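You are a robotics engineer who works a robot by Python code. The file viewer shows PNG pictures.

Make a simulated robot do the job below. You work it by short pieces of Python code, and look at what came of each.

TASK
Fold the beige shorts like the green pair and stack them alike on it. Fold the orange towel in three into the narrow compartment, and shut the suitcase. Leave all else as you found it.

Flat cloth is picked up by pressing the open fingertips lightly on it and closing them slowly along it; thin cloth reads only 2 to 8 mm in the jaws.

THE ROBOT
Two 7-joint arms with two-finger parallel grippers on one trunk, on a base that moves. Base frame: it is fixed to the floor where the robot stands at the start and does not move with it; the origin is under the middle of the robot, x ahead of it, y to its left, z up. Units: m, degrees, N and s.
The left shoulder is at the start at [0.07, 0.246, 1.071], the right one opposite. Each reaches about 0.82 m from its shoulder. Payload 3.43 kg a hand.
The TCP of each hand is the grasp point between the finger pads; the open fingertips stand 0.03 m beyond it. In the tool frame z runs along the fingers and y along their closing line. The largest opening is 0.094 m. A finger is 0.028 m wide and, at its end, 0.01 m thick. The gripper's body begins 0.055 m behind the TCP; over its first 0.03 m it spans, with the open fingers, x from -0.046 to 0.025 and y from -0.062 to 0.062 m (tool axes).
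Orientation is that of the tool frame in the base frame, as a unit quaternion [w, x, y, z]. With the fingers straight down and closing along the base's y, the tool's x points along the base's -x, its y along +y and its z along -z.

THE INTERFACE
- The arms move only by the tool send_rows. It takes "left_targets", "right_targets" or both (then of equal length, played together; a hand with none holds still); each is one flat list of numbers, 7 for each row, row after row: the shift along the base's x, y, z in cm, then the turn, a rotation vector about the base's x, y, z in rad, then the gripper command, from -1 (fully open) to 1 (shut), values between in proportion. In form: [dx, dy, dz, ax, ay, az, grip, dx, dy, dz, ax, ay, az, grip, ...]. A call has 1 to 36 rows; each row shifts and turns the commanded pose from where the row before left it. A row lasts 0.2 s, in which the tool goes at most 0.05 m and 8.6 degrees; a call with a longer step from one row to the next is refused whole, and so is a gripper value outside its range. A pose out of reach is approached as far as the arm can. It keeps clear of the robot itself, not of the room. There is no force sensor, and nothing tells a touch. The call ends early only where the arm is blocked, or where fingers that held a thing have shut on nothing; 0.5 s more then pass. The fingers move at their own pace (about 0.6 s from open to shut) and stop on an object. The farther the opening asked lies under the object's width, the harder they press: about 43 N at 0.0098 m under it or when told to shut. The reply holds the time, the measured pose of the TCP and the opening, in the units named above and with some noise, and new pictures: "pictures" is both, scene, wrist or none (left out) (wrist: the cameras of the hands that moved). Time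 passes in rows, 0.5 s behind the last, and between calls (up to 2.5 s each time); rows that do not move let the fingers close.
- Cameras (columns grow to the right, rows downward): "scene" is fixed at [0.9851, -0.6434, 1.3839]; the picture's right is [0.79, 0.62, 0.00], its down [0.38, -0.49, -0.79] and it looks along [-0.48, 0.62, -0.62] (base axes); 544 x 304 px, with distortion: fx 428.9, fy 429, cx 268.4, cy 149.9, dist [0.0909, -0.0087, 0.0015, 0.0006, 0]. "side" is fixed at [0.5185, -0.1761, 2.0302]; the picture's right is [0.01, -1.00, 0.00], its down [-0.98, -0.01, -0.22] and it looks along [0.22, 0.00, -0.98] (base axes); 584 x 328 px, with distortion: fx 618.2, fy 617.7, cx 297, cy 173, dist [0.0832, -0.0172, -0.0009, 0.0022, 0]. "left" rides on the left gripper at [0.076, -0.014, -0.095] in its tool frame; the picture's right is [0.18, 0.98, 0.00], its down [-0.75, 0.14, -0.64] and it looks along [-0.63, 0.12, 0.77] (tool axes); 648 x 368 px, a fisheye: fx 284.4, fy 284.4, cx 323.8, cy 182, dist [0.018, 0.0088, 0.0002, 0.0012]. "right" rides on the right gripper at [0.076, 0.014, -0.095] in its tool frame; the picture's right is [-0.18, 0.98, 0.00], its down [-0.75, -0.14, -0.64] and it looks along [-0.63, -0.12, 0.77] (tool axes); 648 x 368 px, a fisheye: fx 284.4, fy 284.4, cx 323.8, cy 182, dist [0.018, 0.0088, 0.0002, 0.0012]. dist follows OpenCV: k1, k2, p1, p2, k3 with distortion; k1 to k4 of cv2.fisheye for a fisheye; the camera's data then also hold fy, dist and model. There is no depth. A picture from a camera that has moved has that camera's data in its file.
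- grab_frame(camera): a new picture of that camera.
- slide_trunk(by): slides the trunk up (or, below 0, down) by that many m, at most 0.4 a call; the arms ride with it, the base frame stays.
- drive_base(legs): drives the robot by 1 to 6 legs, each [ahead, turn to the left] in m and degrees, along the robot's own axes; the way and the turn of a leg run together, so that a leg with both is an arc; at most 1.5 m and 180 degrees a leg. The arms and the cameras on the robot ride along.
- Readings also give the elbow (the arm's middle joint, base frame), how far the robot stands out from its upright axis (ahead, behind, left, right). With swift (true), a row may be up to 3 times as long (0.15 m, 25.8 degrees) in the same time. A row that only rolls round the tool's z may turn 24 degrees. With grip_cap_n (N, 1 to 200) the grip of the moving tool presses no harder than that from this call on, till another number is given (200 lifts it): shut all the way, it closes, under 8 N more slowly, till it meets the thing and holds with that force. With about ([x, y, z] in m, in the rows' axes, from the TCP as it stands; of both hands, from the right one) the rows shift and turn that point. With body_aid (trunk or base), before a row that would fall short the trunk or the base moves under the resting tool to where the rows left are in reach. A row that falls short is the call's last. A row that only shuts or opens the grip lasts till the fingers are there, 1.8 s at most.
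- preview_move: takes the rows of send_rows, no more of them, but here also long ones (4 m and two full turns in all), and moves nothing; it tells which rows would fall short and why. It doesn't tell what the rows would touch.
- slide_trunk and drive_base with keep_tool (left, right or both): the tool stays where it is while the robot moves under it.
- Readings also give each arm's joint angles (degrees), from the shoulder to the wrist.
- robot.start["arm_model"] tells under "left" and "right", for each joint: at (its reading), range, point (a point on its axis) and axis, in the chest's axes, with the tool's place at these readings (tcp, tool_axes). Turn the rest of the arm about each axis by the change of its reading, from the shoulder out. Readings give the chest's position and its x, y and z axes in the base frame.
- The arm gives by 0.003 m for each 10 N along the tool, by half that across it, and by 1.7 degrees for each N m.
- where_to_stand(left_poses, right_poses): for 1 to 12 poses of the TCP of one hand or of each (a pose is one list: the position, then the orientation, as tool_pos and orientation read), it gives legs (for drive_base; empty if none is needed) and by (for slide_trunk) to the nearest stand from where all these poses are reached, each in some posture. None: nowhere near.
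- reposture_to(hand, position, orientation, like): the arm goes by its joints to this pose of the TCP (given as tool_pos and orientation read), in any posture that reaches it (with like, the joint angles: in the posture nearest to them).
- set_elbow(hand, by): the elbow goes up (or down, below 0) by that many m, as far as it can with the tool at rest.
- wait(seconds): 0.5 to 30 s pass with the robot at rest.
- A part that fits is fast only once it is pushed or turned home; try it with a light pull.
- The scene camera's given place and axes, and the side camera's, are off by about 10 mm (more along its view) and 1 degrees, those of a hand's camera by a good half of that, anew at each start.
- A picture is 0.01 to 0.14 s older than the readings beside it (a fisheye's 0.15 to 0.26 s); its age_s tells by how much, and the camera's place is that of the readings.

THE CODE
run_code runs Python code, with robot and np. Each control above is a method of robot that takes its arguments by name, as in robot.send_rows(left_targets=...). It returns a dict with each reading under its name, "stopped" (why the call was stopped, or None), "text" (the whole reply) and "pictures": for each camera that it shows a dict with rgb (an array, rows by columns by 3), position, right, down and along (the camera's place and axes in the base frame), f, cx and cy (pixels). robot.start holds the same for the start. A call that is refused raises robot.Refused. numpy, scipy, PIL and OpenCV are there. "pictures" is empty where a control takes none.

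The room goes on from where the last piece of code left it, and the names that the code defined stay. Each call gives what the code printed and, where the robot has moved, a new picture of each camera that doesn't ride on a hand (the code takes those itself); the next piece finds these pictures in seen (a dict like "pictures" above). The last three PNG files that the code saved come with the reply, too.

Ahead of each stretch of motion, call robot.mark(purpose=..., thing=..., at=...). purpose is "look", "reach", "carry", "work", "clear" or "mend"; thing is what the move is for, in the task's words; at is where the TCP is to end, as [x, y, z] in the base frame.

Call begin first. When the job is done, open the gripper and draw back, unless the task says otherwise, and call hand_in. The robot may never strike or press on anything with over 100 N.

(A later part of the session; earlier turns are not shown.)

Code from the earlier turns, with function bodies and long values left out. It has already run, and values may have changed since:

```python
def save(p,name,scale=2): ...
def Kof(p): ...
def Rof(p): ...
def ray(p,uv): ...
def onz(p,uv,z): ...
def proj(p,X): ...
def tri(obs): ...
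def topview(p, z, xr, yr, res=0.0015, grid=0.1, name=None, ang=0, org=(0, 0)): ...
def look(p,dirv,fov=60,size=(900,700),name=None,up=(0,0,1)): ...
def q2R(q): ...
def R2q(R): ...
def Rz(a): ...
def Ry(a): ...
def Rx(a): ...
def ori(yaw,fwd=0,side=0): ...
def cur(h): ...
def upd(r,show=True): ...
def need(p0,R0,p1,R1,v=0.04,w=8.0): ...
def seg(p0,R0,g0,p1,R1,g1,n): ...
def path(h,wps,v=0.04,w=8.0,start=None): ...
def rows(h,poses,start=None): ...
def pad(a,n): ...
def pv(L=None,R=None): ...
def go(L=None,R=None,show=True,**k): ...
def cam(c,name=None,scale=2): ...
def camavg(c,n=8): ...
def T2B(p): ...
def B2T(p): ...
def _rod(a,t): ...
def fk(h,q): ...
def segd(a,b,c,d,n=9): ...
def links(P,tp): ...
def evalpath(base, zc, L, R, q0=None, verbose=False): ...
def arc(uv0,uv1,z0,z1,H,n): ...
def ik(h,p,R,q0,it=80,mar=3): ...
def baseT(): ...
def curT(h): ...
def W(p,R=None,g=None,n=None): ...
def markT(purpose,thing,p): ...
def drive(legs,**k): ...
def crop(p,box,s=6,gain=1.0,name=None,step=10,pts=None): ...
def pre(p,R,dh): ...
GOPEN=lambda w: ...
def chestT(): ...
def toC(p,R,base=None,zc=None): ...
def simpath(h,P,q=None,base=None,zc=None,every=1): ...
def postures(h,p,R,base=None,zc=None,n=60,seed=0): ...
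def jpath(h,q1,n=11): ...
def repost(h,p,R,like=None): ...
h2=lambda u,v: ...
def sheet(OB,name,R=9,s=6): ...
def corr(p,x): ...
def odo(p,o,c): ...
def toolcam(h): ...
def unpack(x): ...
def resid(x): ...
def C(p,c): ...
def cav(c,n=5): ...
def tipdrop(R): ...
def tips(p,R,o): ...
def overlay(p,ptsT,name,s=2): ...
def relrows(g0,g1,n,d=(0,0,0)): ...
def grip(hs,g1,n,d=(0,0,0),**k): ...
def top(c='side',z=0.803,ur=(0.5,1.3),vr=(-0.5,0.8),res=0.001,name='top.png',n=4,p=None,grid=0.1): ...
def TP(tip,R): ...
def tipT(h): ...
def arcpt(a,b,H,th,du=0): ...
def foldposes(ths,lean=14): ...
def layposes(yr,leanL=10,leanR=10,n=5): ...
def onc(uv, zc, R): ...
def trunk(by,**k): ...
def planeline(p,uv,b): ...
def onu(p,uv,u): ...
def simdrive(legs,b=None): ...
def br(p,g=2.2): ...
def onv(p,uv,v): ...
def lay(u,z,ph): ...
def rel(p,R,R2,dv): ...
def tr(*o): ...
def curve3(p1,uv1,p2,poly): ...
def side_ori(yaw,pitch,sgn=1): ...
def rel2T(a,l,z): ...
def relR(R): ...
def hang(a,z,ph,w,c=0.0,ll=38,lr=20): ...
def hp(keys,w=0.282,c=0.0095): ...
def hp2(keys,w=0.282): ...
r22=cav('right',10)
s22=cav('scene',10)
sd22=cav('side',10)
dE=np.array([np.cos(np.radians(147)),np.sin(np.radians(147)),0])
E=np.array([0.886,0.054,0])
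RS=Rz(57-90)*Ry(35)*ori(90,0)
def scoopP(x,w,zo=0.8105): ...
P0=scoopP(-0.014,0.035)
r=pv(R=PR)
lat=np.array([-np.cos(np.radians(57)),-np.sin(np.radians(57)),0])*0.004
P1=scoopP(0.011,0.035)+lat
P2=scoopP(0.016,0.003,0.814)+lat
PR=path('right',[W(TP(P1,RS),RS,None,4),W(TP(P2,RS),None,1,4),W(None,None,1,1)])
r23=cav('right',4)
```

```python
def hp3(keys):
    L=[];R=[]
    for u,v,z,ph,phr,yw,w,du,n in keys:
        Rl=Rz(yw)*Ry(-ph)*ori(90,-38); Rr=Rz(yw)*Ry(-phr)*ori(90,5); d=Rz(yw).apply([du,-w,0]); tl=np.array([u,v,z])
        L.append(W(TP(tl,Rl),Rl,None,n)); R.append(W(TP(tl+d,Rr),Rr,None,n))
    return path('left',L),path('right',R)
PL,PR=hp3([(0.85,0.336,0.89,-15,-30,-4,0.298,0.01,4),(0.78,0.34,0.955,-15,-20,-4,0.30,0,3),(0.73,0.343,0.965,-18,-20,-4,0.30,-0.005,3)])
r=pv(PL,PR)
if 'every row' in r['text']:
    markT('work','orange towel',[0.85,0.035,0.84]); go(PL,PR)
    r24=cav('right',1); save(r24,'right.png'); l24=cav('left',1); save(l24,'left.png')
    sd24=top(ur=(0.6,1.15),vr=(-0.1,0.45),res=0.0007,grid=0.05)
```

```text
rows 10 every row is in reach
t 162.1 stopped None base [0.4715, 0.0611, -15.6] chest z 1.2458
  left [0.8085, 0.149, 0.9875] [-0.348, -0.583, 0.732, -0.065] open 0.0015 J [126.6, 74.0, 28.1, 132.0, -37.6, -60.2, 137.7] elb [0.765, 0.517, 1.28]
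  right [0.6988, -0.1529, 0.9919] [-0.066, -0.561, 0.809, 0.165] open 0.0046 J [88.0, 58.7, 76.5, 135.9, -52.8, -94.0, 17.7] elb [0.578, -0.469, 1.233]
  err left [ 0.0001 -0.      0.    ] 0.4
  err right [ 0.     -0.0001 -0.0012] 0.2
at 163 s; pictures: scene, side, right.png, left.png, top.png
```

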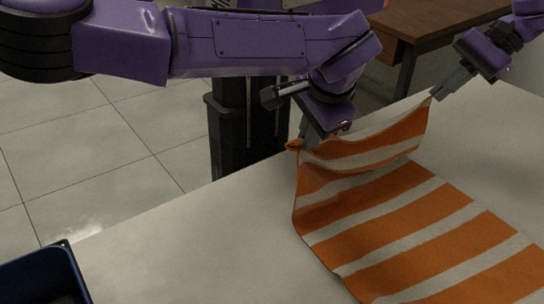

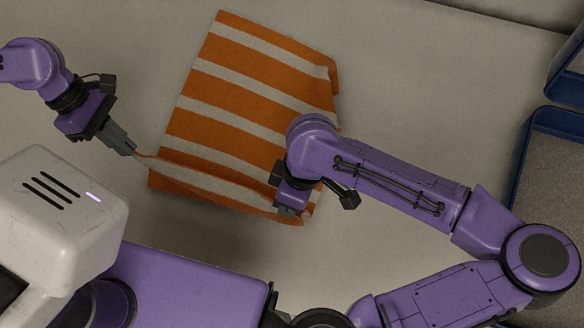

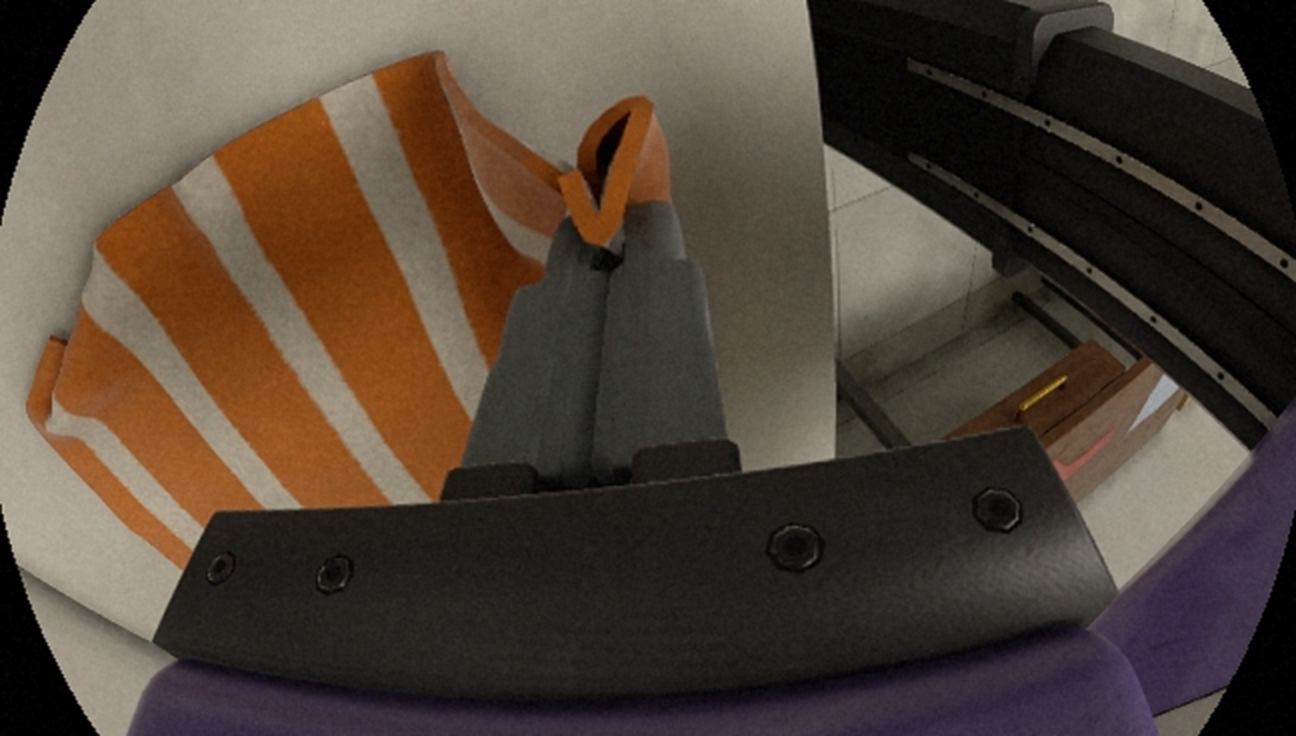

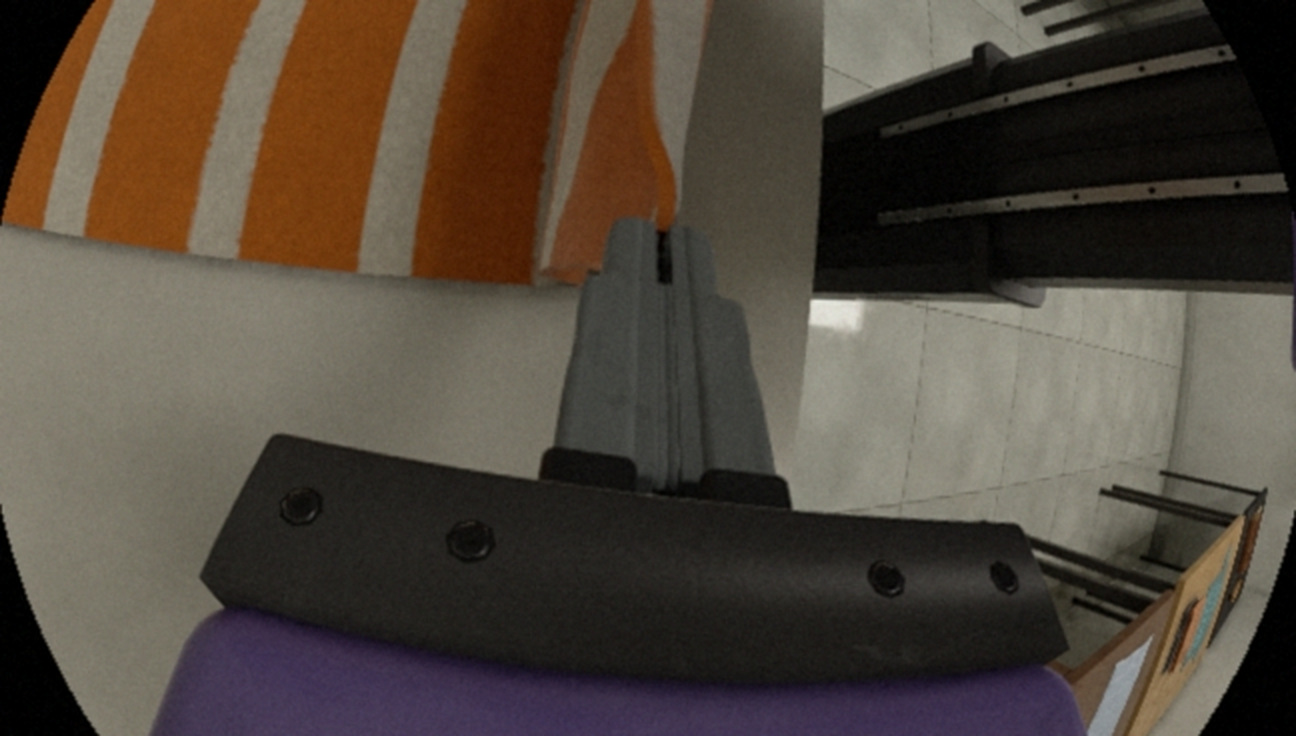

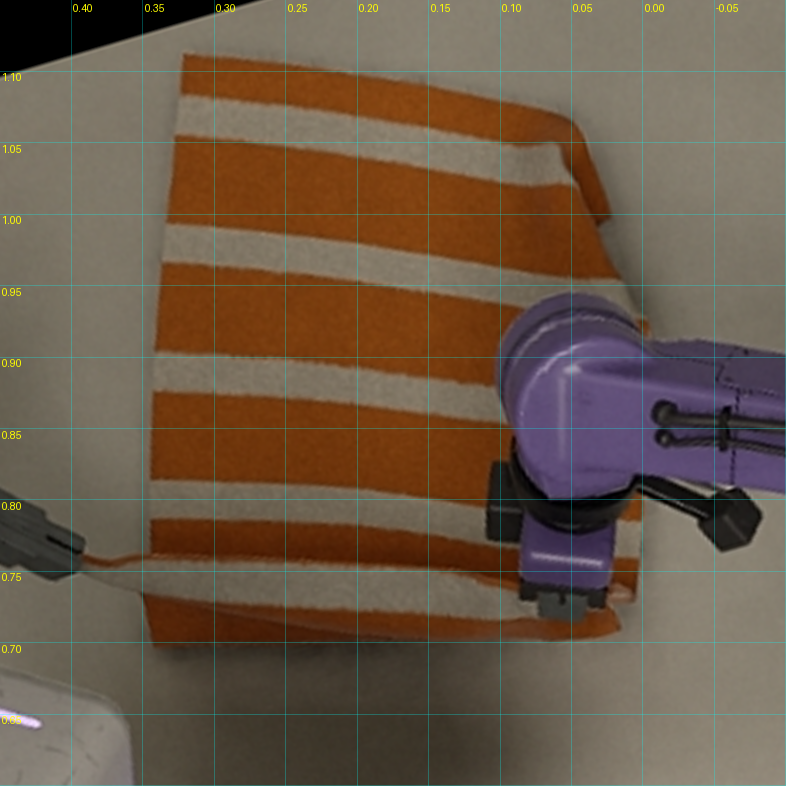

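```python
r24=cav('right',8); s24=cav('scene',8)
crop(r24,(230,35,350,150),8,1.6,'a.png'); crop(s24,(275,85,445,255),6,1.8,'b.png',20)
```

```text
at 163 s; pictures: a.png, b.png
```

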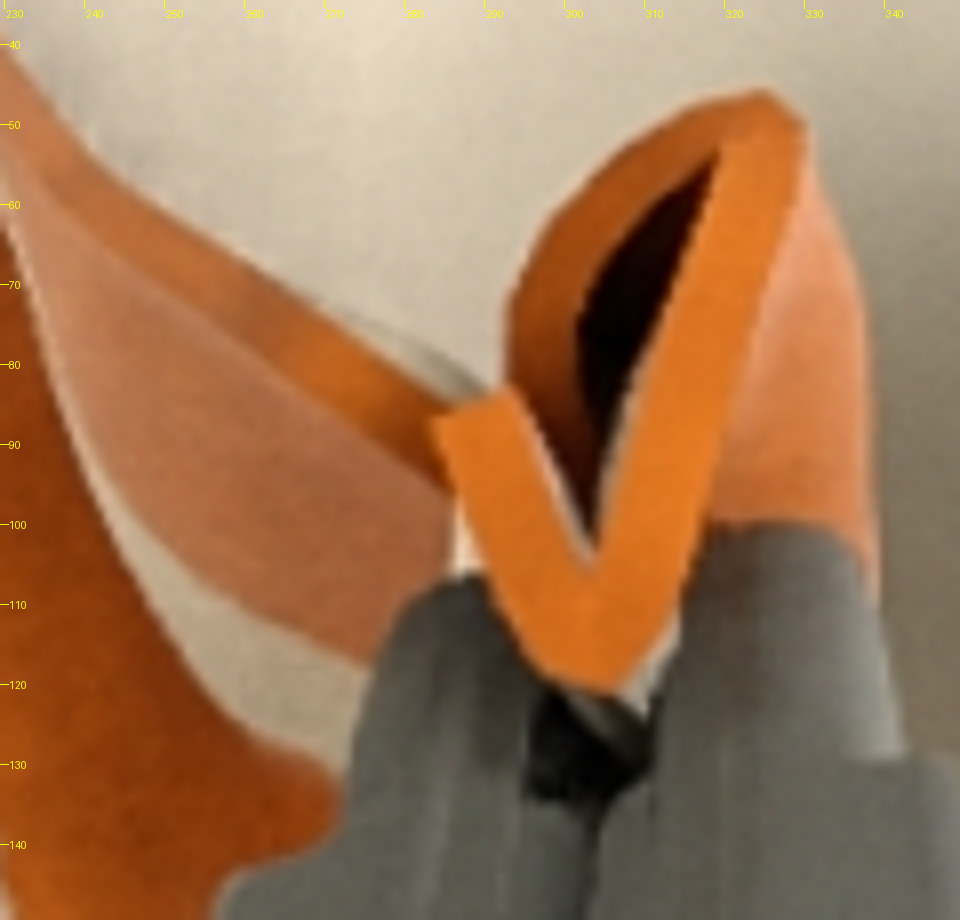

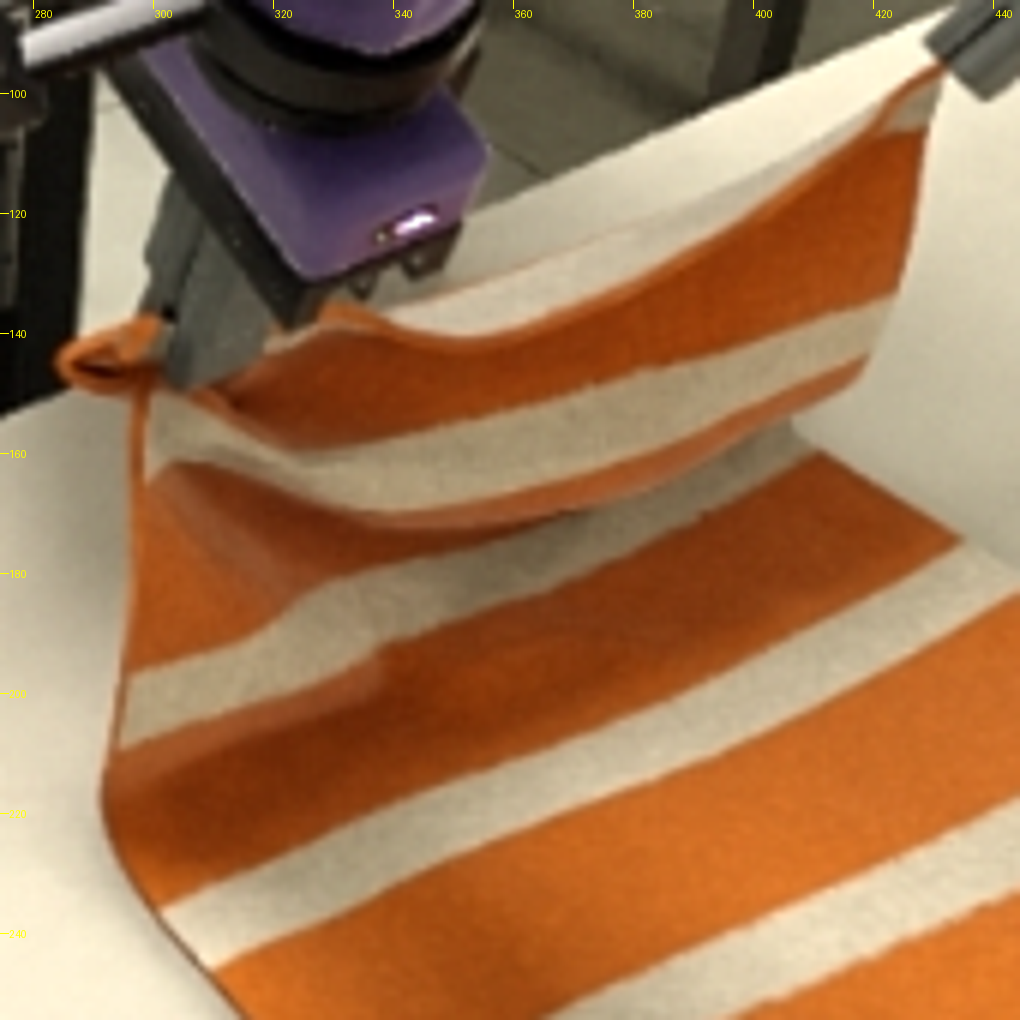

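```python
Rl=Rz(-4)*Ry(15)*ori(90,-38); Rr=Rz(-4)*Ry(52)*ori(90,3)
tl=np.array([0.805,0.336,0.885]); trr=np.array([0.772,0.045,0.848])
PL=path('left',[W(TP(tl,Rl),Rl,None,6)]); PR=path('right',[W(TP(trr,Rr),Rr,None,6)])
r=pv(PL,PR); simpath('right',PR,every=9)
if 'every row' in r['text']:
    markT('mend','orange towel',B2T(PR[-1][0])); go(PL,PR)
    r25=cav('right',3); save(r25,'right.png'); s25=cav('scene',3); crop(s25,(260,130,480,304),5,1.8,'a.png',20)
```

```text
rows 6 every row is in reach
0 0.0 [ 85.  56.  75. 128. -49. -95.  12.] elb [ 0.25 -0.47 -0.02]
5 0.0 [  72.   32.   71.   80.  -22. -111.   -7.] elb [ 0.31 -0.38 -0.09]
t 165.7 stopped None base [0.4715, 0.0611, -15.6] chest z 1.2453
  left [0.8774, 0.1227, 0.9079] [-0.336, -0.572, 0.744, -0.086] open 0.0015 J [103.8, 56.5, 39.7, 111.3, -29.2, -49.1, 117.8] elb [0.836, 0.452, 1.265]
  right [0.7783, -0.1747, 0.8663] [-0.232, -0.507, 0.741, 0.373] open 0.0042 J [72.0, 32.2, 71.1, 80.2, -21.9, -110.5, -6.9] elb [0.672, -0.39, 1.156]
  err left [-0.0003  0.0002  0.0001] 0.5
  err right [ 0.0009 -0.001  -0.0001] 0.3
at 166 s; pictures: scene, side, right.png, a.png
```

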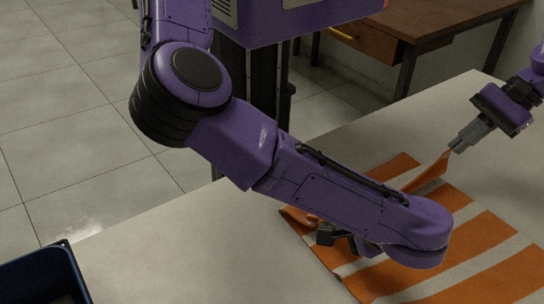

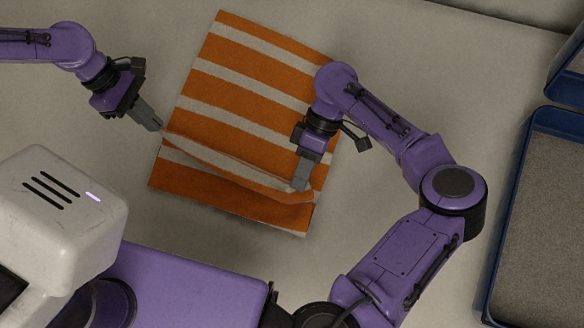

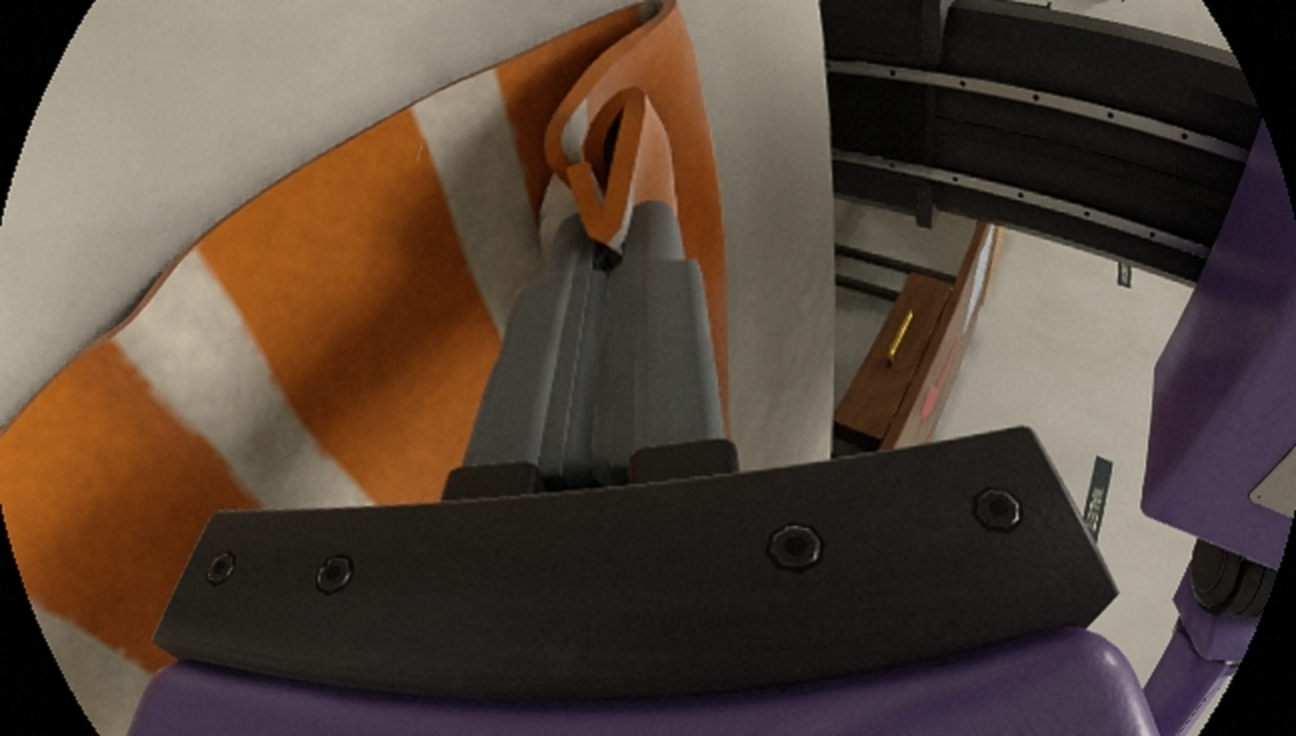

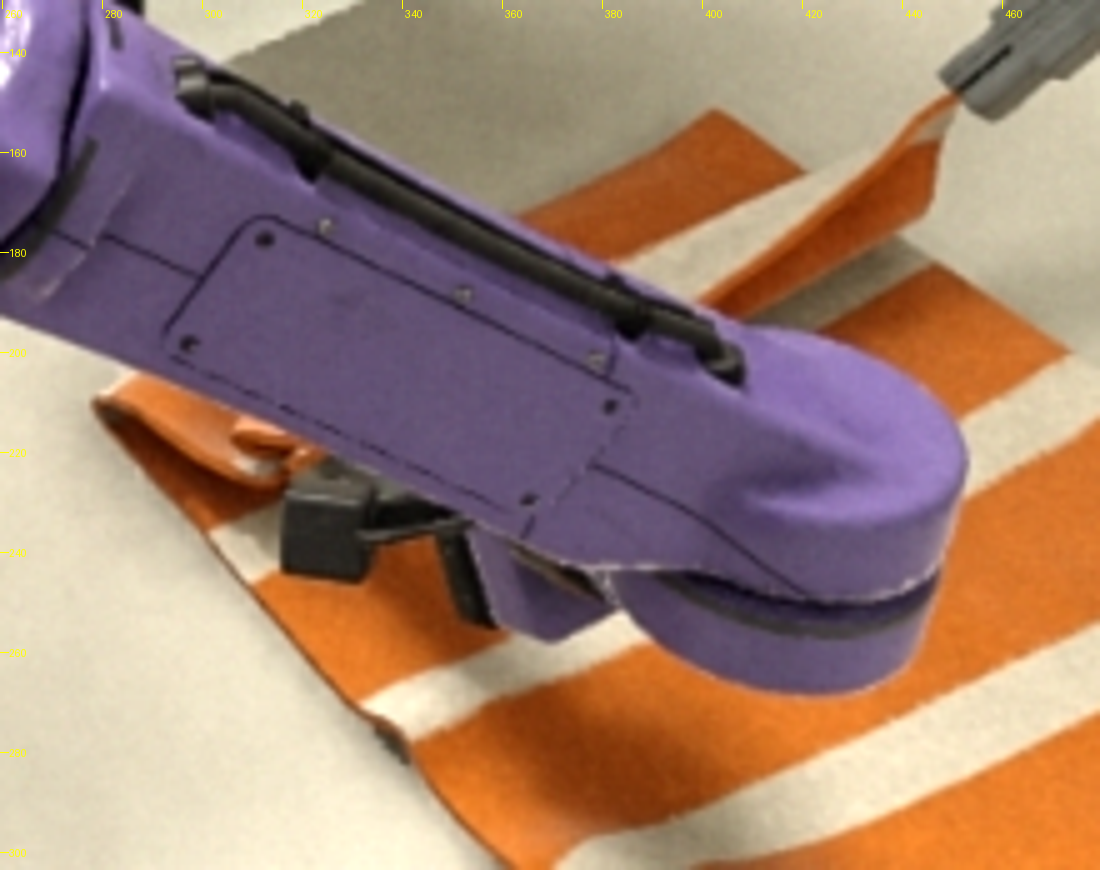

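```python
PR=path('right',[W(TP(trr+[0.015,0,0.003],Rr),Rr,None,2),W(TP(trr+[0.019,0,0.005],Rr),Rr,GOPEN(0.011),2),W(TP(trr+[0.026,0,0.008],Rr),Rr,None,2)])
go(R=PR)
r26=cav('right',3); crop(r26,(220,0,380,160),6,1.6,'a.png'); s25=cav('scene',3); crop(s25,(260,170,380,270),8,1.8,'b.png',20)
```

```text
t 167.3 stopped None base [0.4715, 0.0611, -15.6] chest z 1.2453
  left [0.8776, 0.1227, 0.9077] [-0.336, -0.572, 0.744, -0.086] open 0.0015 J [103.7, 56.5, 39.7, 111.3, -29.2, -49.1, 117.8] elb [0.836, 0.452, 1.265]
  right [0.8021, -0.1802, 0.8747] [-0.233, -0.51, 0.74, 0.371] open 0.0114 J [73.7, 29.1, 70.6, 74.6, -18.1, -114.3, -7.3] elb [0.685, -0.378, 1.161]
  err right [-0.0003  0.0005  0.0003] 0.2
at 167 s; pictures: scene, side, a.png, b.png
```

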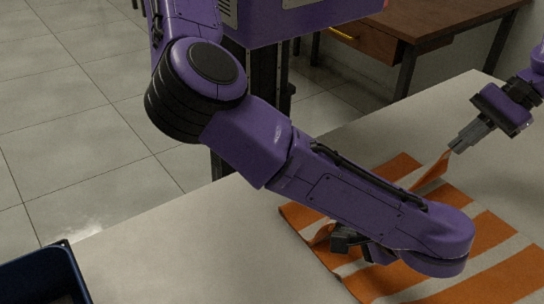

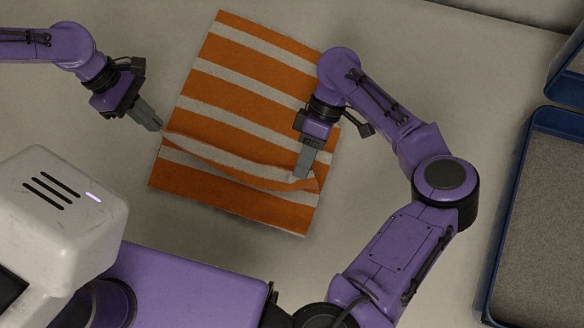

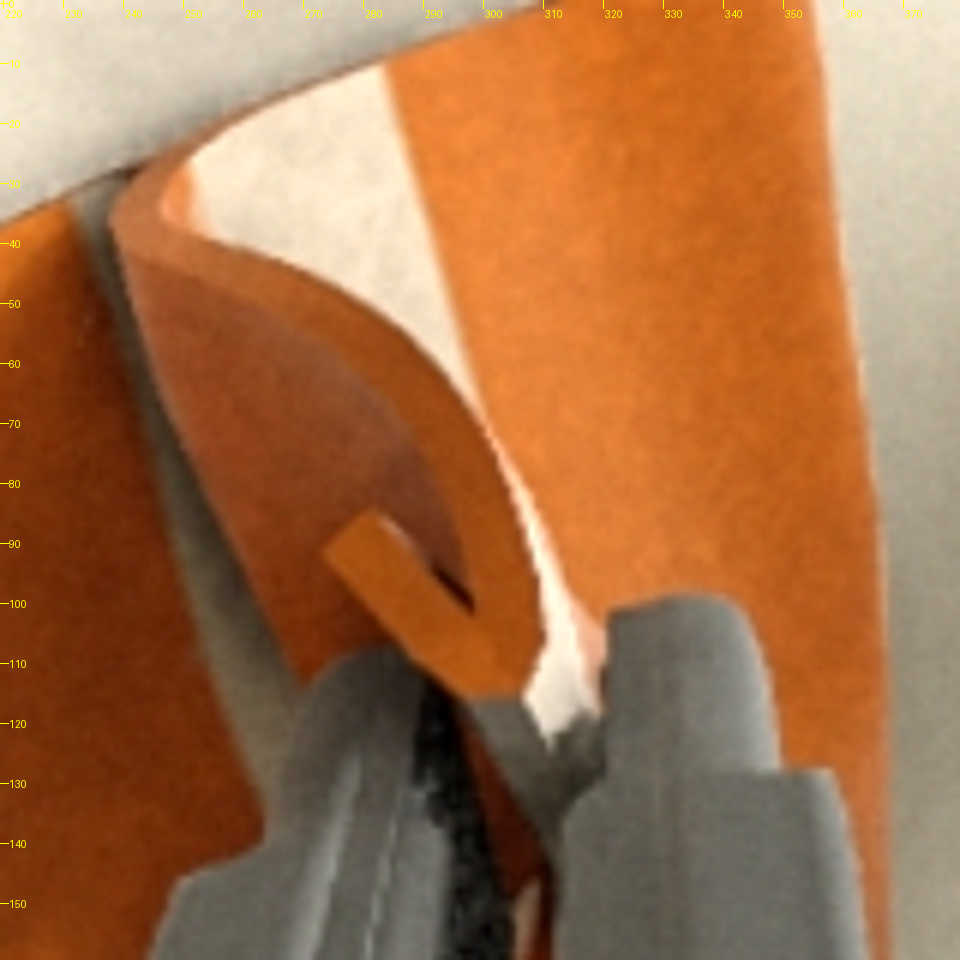

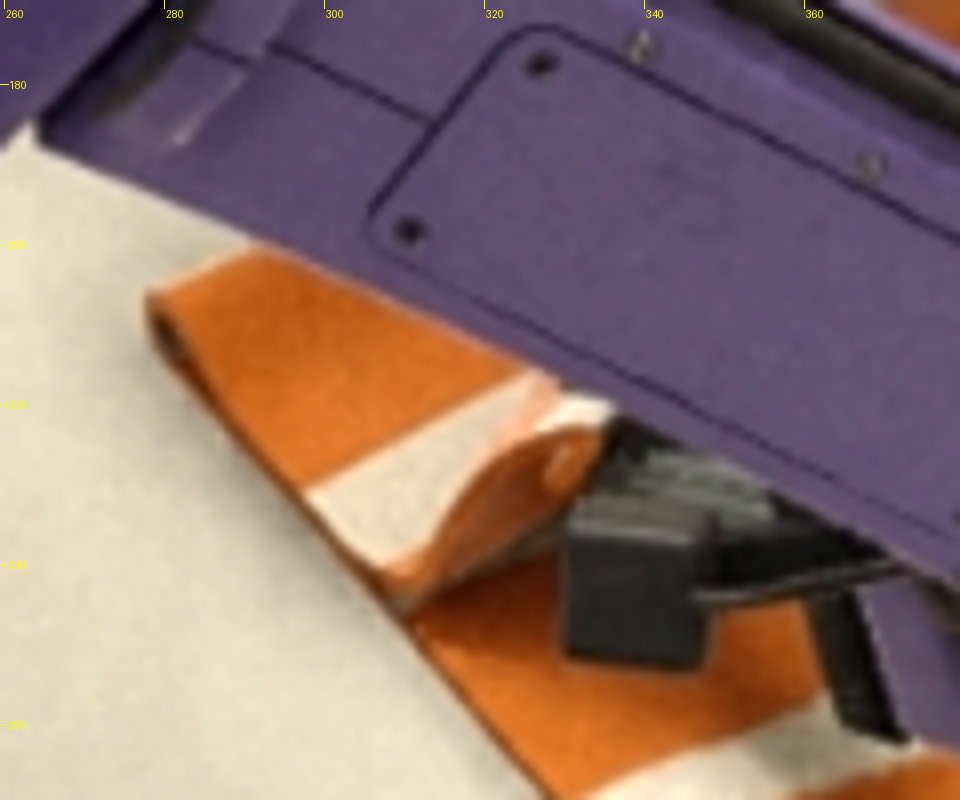

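```python
Rl2=Rz(-5)*Ry(15)*ori(90,-38); Rr2=Rz(-5)*Ry(20)*ori(90,5)
PR=path('right',[W(TP(trr+[0.026,0,0.008],Rr),Rr,1,2),W(None,None,1,1),W(TP([0.83,0.036,0.84],Rz(-5)*Ry(35)*ori(90,4)),Rz(-5)*Ry(35)*ori(90,4),None,4),W(TP([0.848,0.031,0.817],Rr2),Rr2,None,3)])
PL=path('left',[W(None,None,None,3),W(TP([0.86,0.335,0.85],Rl2),Rl2,None,4),W(TP([0.887,0.333,0.816],Rl2),Rl2,None,3)])
r=pv(PL,PR)
if 'every row' in r['text']:
    markT('work','orange towel',B2T(PR[-1][0])); go(PL,PR)
    r27=cav('right',2); save(r27,'right.png'); sd27=top(ur=(0.6,1.15),vr=(-0.1,0.45),res=0.0007,grid=0.05)
```

```text
rows 10 every row is in reach
t 169.8 stopped None base [0.4715, 0.0611, -15.6] chest z 1.2449
  left [0.9562, 0.0967, 0.8387] [-0.336, -0.569, 0.746, -0.08] open 0.0015 J [85.8, 41.2, 50.2, 82.1, -16.6, -57.2, 108.0] elb [0.873, 0.381, 1.209]
  right [0.8332, -0.2037, 0.846] [-0.064, -0.554, 0.813, 0.166] open 0.0038 J [73.2, 41.0, 75.3, 93.2, -59.6, -85.2, -9.9] elb [0.644, -0.421, 1.169]
  err left [ 0.0001 -0.0006 -0.0001] 0.3
  err right [-0.0005  0.0005  0.0009] 0.1
at 170 s; pictures: scene, side, right.png, top.png
```

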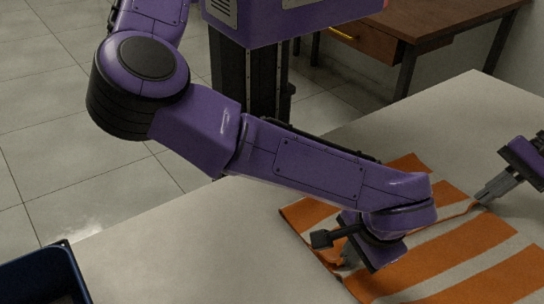

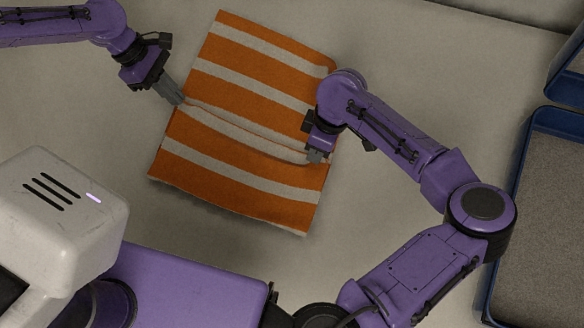

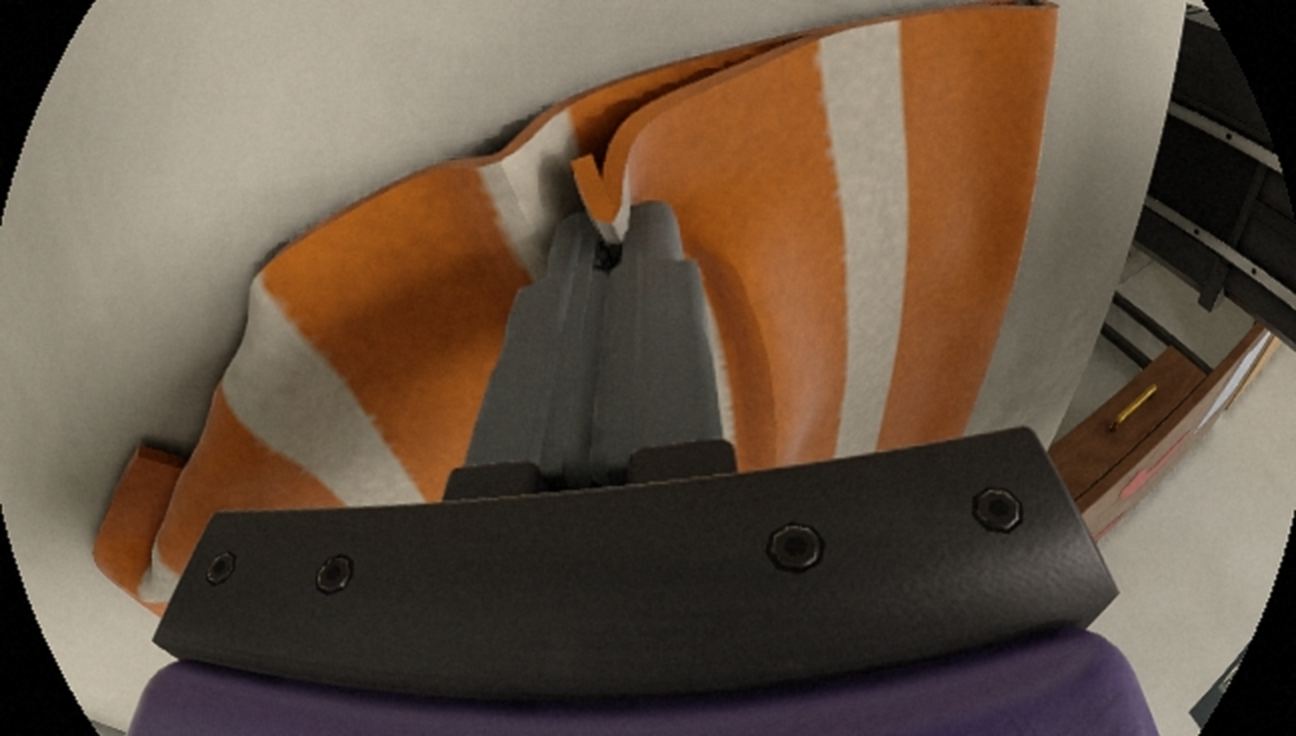

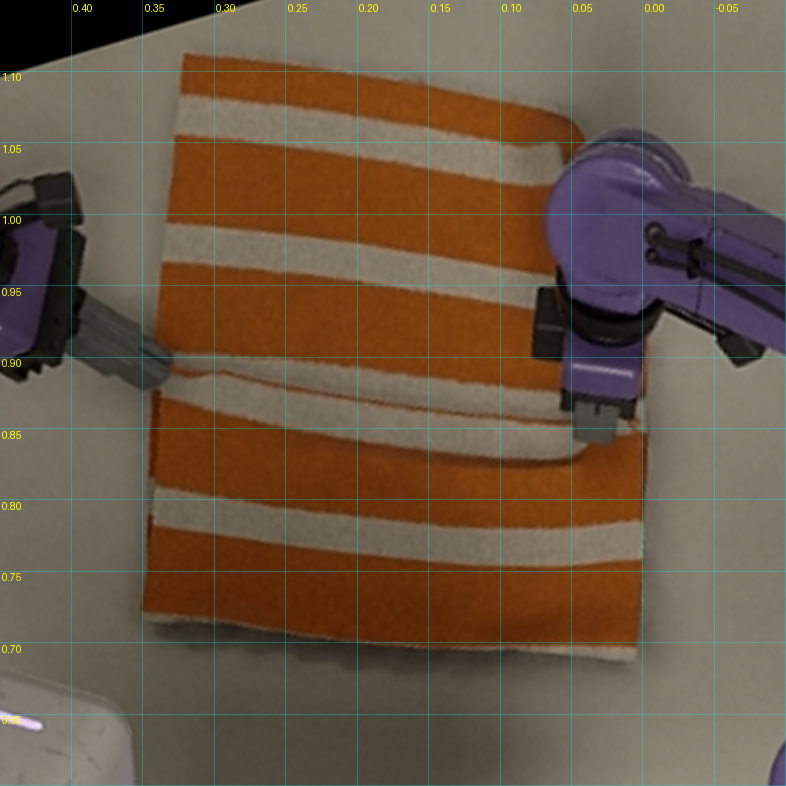

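```python
pl,Rl=curT('left'); pr,Rr=curT('right'); G4=GOPEN(0.04)
RLp=ori(84,-12); RRp=ori(18,0)
PL=path('left',[W(pl+[0,0,0.003],None,GOPEN(0.02),2),W(pl+[0.005,0.018,0.03],None,GOPEN(0.03),2),W(TP([1.04,0.308,0.87],RLp),RLp,G4,7)])
PR=path('right',[W(pr+[0.002,0,0.003],None,GOPEN(0.025),2),W(pr+[0.01,0,0.035],None,GOPEN(0.03),2),W(TP([0.955,0.01,0.87],RRp),RRp,G4,9)])
r=pv(PL,PR)
if 'every row' in r['text']:
    markT('reach','orange towel',[1.096,0.306,0.83]); go(PL,PR); drive([[0.055,0]])
    r28=cav('right',4); save(r28,'right.png'); l28=cav('left',4); save(l28,'left.png'); sd28=top(ur=(0.6,1.15),vr=(-0.1,0.45),res=0.0007,grid=0.05)
```

```text
rows 13 every row is in reach
t 172.9 stopped None base [0.4715, 0.0611, -15.6] chest z 1.2475
  left [1.0872, 0.0235, 0.9002] [-0.084, -0.561, 0.822, -0.059] open 0.0388 J [97.4, 16.0, 43.0, 62.4, -29.0, -59.3, 125.4] elb [0.894, 0.258, 1.262]
  right [0.9239, -0.248, 0.8989] [0.001, -0.018, 1.0, 0.002] open 0.0388 J [87.0, 38.2, 68.4, 91.0, -70.7, -78.4, 58.4] elb [0.665, -0.415, 1.224]
  err left [0.0004 0.0007 0.0009] 0.4
  err right [ 0.0014 -0.0008 -0.0011] 0.4
t 174.6 stopped None base [0.5205, 0.0421, -15.6] chest z 1.2476
  left [1.1371, 0.0095, 0.902] [-0.083, -0.561, 0.822, -0.06] open 0.0388 J [97.3, 16.0, 43.0, 62.4, -29.0, -59.3, 125.4] elb [0.947, 0.244, 1.262]
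  right [0.9738, -0.2616, 0.9005] [0.003, -0.019, 1.0, 0.001] open 0.0388 J [87.0, 38.2, 68.4, 91.1, -70.8, -78.3, 58.3] elb [0.717, -0.43, 1.224]
baseT [0.49   0.1805 0.    ] stands [0.66, 0.27, 0.38, 0.48]
at 175 s; pictures: scene, side, right.png, left.png, top.png
```

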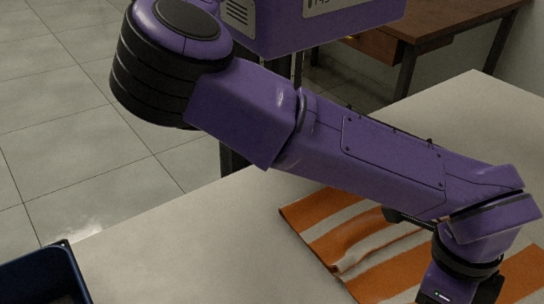

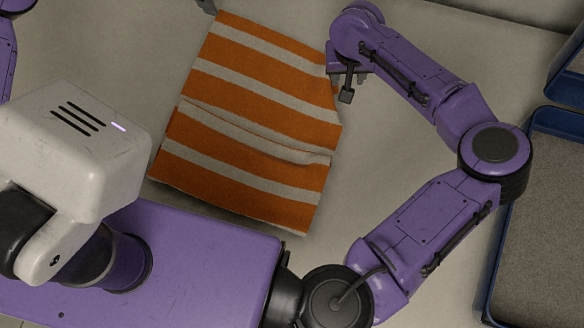

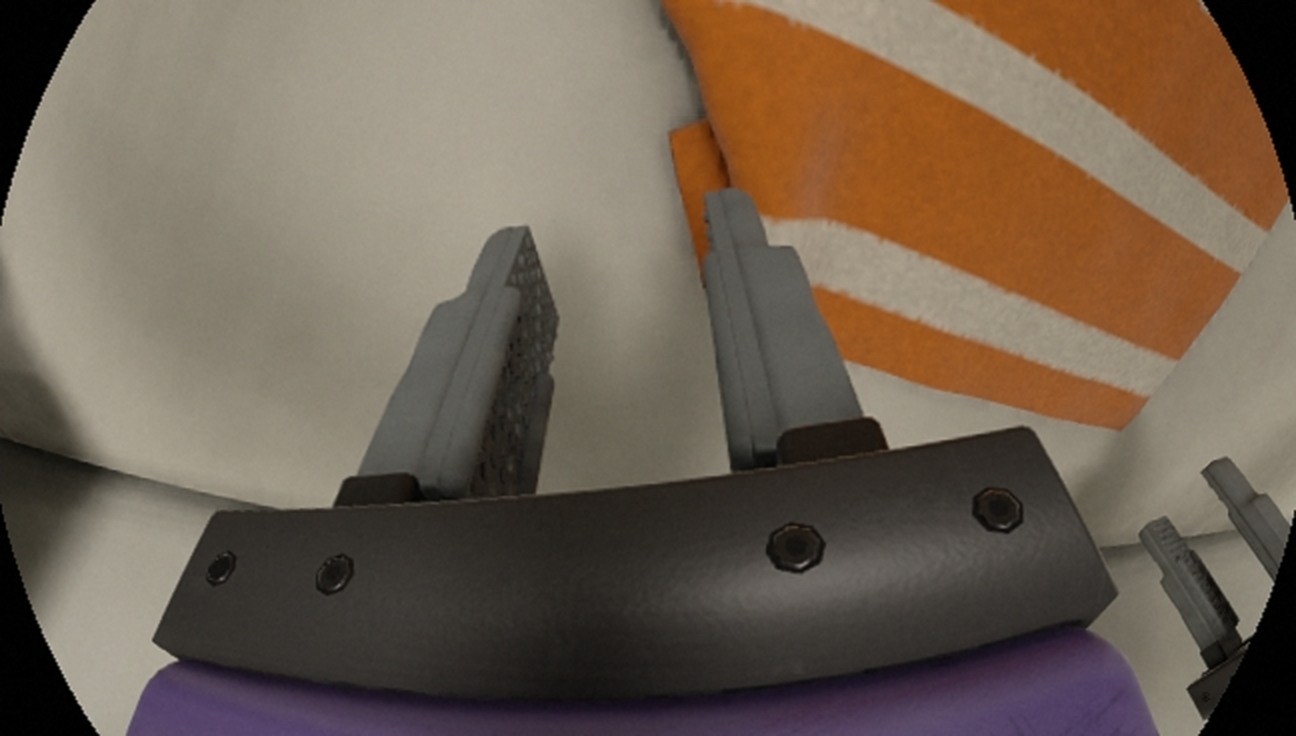

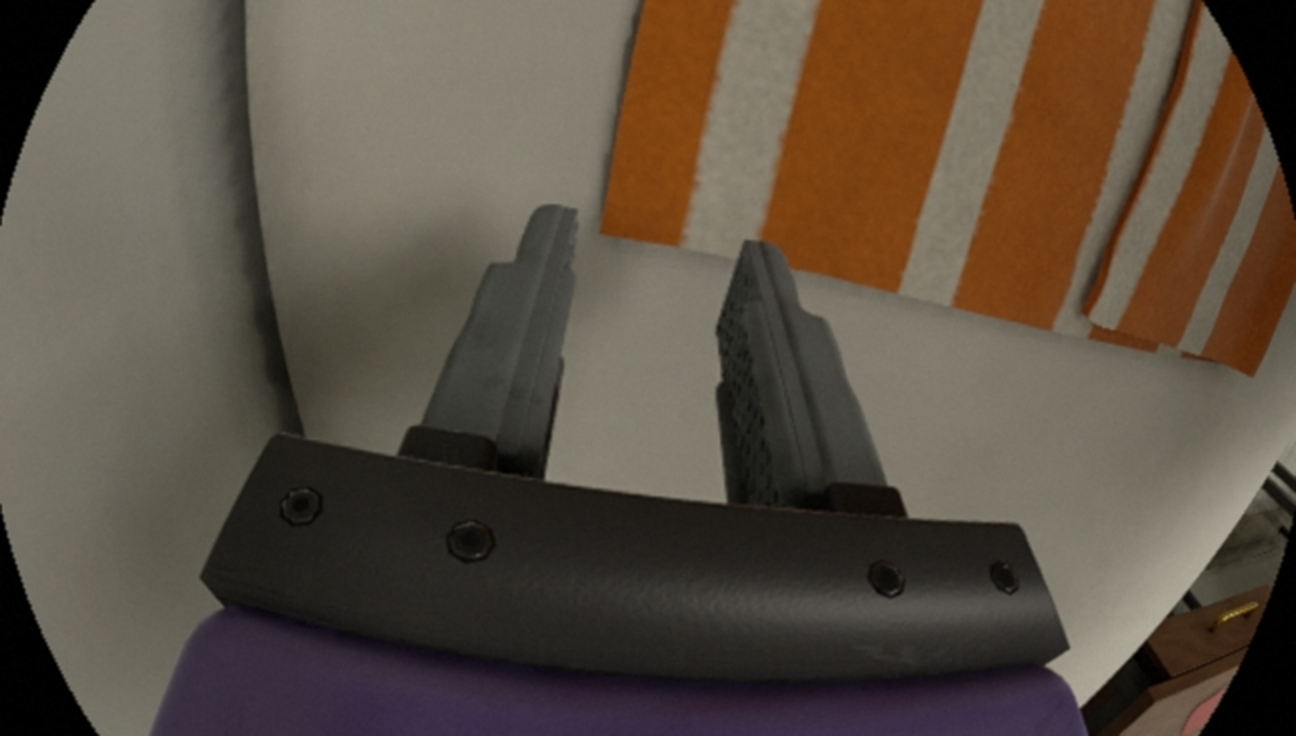

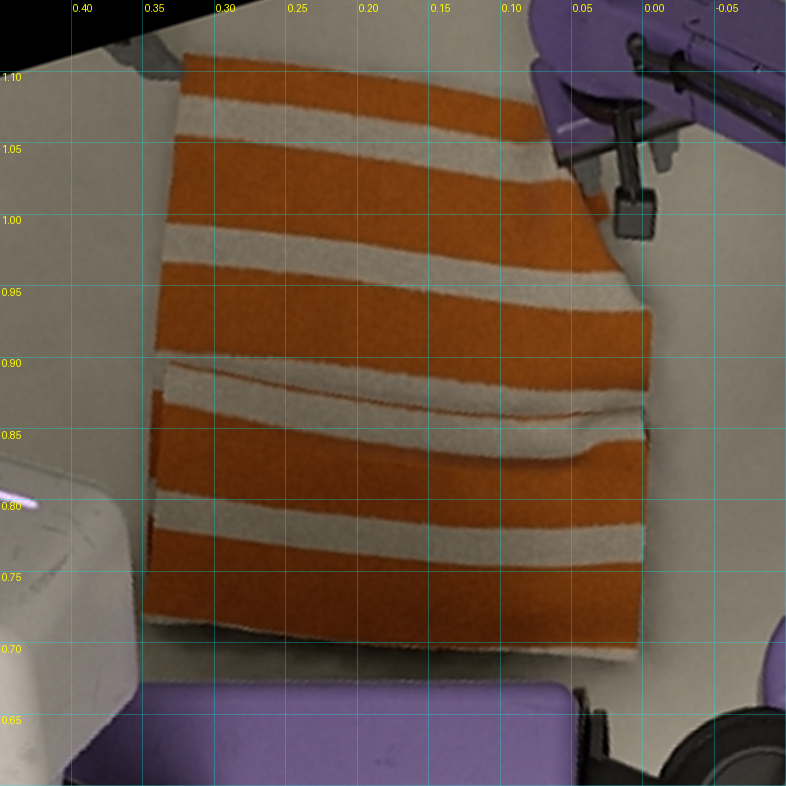

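```python
print(B2T(onz(r28,[h2(669,132),h2(685,215),h2(705,285),h2(708,121),h2(730,185),h2(1124,429)],0.804)))
print(B2T(onz(r28,[h2(708,121),h2(730,185)],0.815)))
print(B2T(onz(l28,[h2(601,234),h2(640,5),h2(683,246)],0.804)))
print(B2T(onz(sd28,[(218.5,9.5)],0.804)))
```

```text
[[0.9958 0.0209 0.804 ]
 [1.0256 0.031  0.804 ]
 [1.0539 0.0435 0.804 ]
 [0.9901 0.033  0.804 ]
 [1.0118 0.0447 0.804 ]
 [1.1129 0.3347 0.804 ]]
[[0.9872 0.0314 0.815 ]
 [1.0076 0.0423 0.815 ]]
[[1.1071 0.3201 0.804 ]
 [1.1    0.2372 0.804 ]
 [1.0766 0.3222 0.804 ]]
[[1.1098 0.3217 0.804 ]]
at 175 s; pictures: none, as the robot has not moved
```

```python
RLp=ori(85,-5); gl=onc((1.0925,0.303),0.7995,RLp)
def ftip(uv,z,yaw,w=0.039):
    R=ori(yaw,0,-3); return np.array([uv[0],uv[1],z])-R.apply([0,w/2+0.005,0.03]),R
print(ori(21,0,-3).apply([0,1,0]))
p0,R0_=ftip((1.0085,0.0335),0.7995,21)
wp=[W(p0+[0.003,-0.007,0.025],R0_,None,3),W(p0+[0.001,-0.002,0.009],None,None,1),W(p0,None,None,2),W(None,None,None,1)]
for t in np.linspace(0,1,9)[1:]:
    a=np.radians(201.7+58.3*t); rr=0.0662-0.003*t
    wp.append(W(*ftip((1.07+rr*np.cos(a),0.058+rr*np.sin(a)),0.7995,21+62*t),None,1))
PR=path('right',wp); PL=path('left',[W(gl+[0,0,0.02],RLp,None,3),W(gl,None,None,3)])
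r=pv(PL,PR)
```

```text
[-0.3579  0.9323 -0.0523]
rows 15 every row is in reach
at 175 s; pictures: scene, side
```

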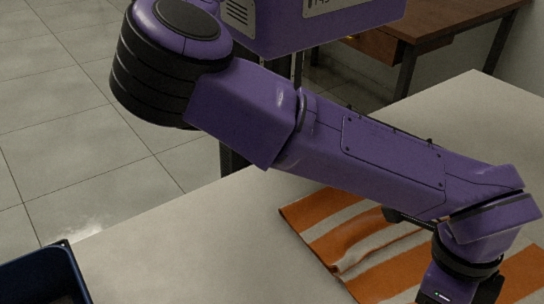

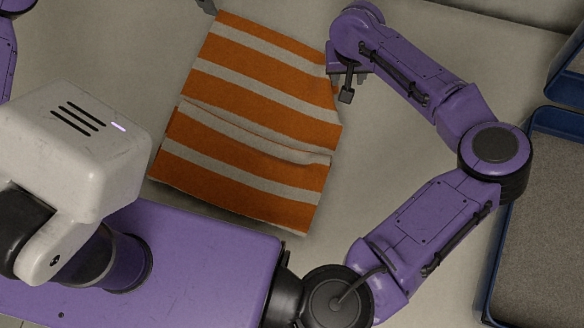

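```python
markT('mend','orange towel',B2T(PR[-1][0])); go(PL[:6],PR[:6])
CMD={'left':PL[5],'right':PR[5]}
r29=cav('right',2); save(r29,'right.png'); l29=cav('left',2); save(l29,'left.png')
```

```text
t 176.2 stopped None base [0.5205, 0.0421, -15.6] chest z 1.2487
  left [1.1367, -0.0003, 0.8334] [-0.037, -0.568, 0.822, -0.025] open 0.0388 J [87.8, 6.1, 38.4, 49.3, -30.1, -58.1, 126.9] elb [0.938, 0.196, 1.214]
  right [0.9847, -0.2624, 0.8343] [0.003, -0.046, 0.999, -0.025] open 0.0388 J [79.6, 31.4, 66.7, 80.8, -77.5, -72.8, 53.3] elb [0.736, -0.404, 1.19]
  err left [ 0.002  -0.0008  0.0029] 0.2
  err right [ 0.0022 -0.0007  0.0036] 0.3
at 176 s; pictures: scene, side, right.png, left.png
```

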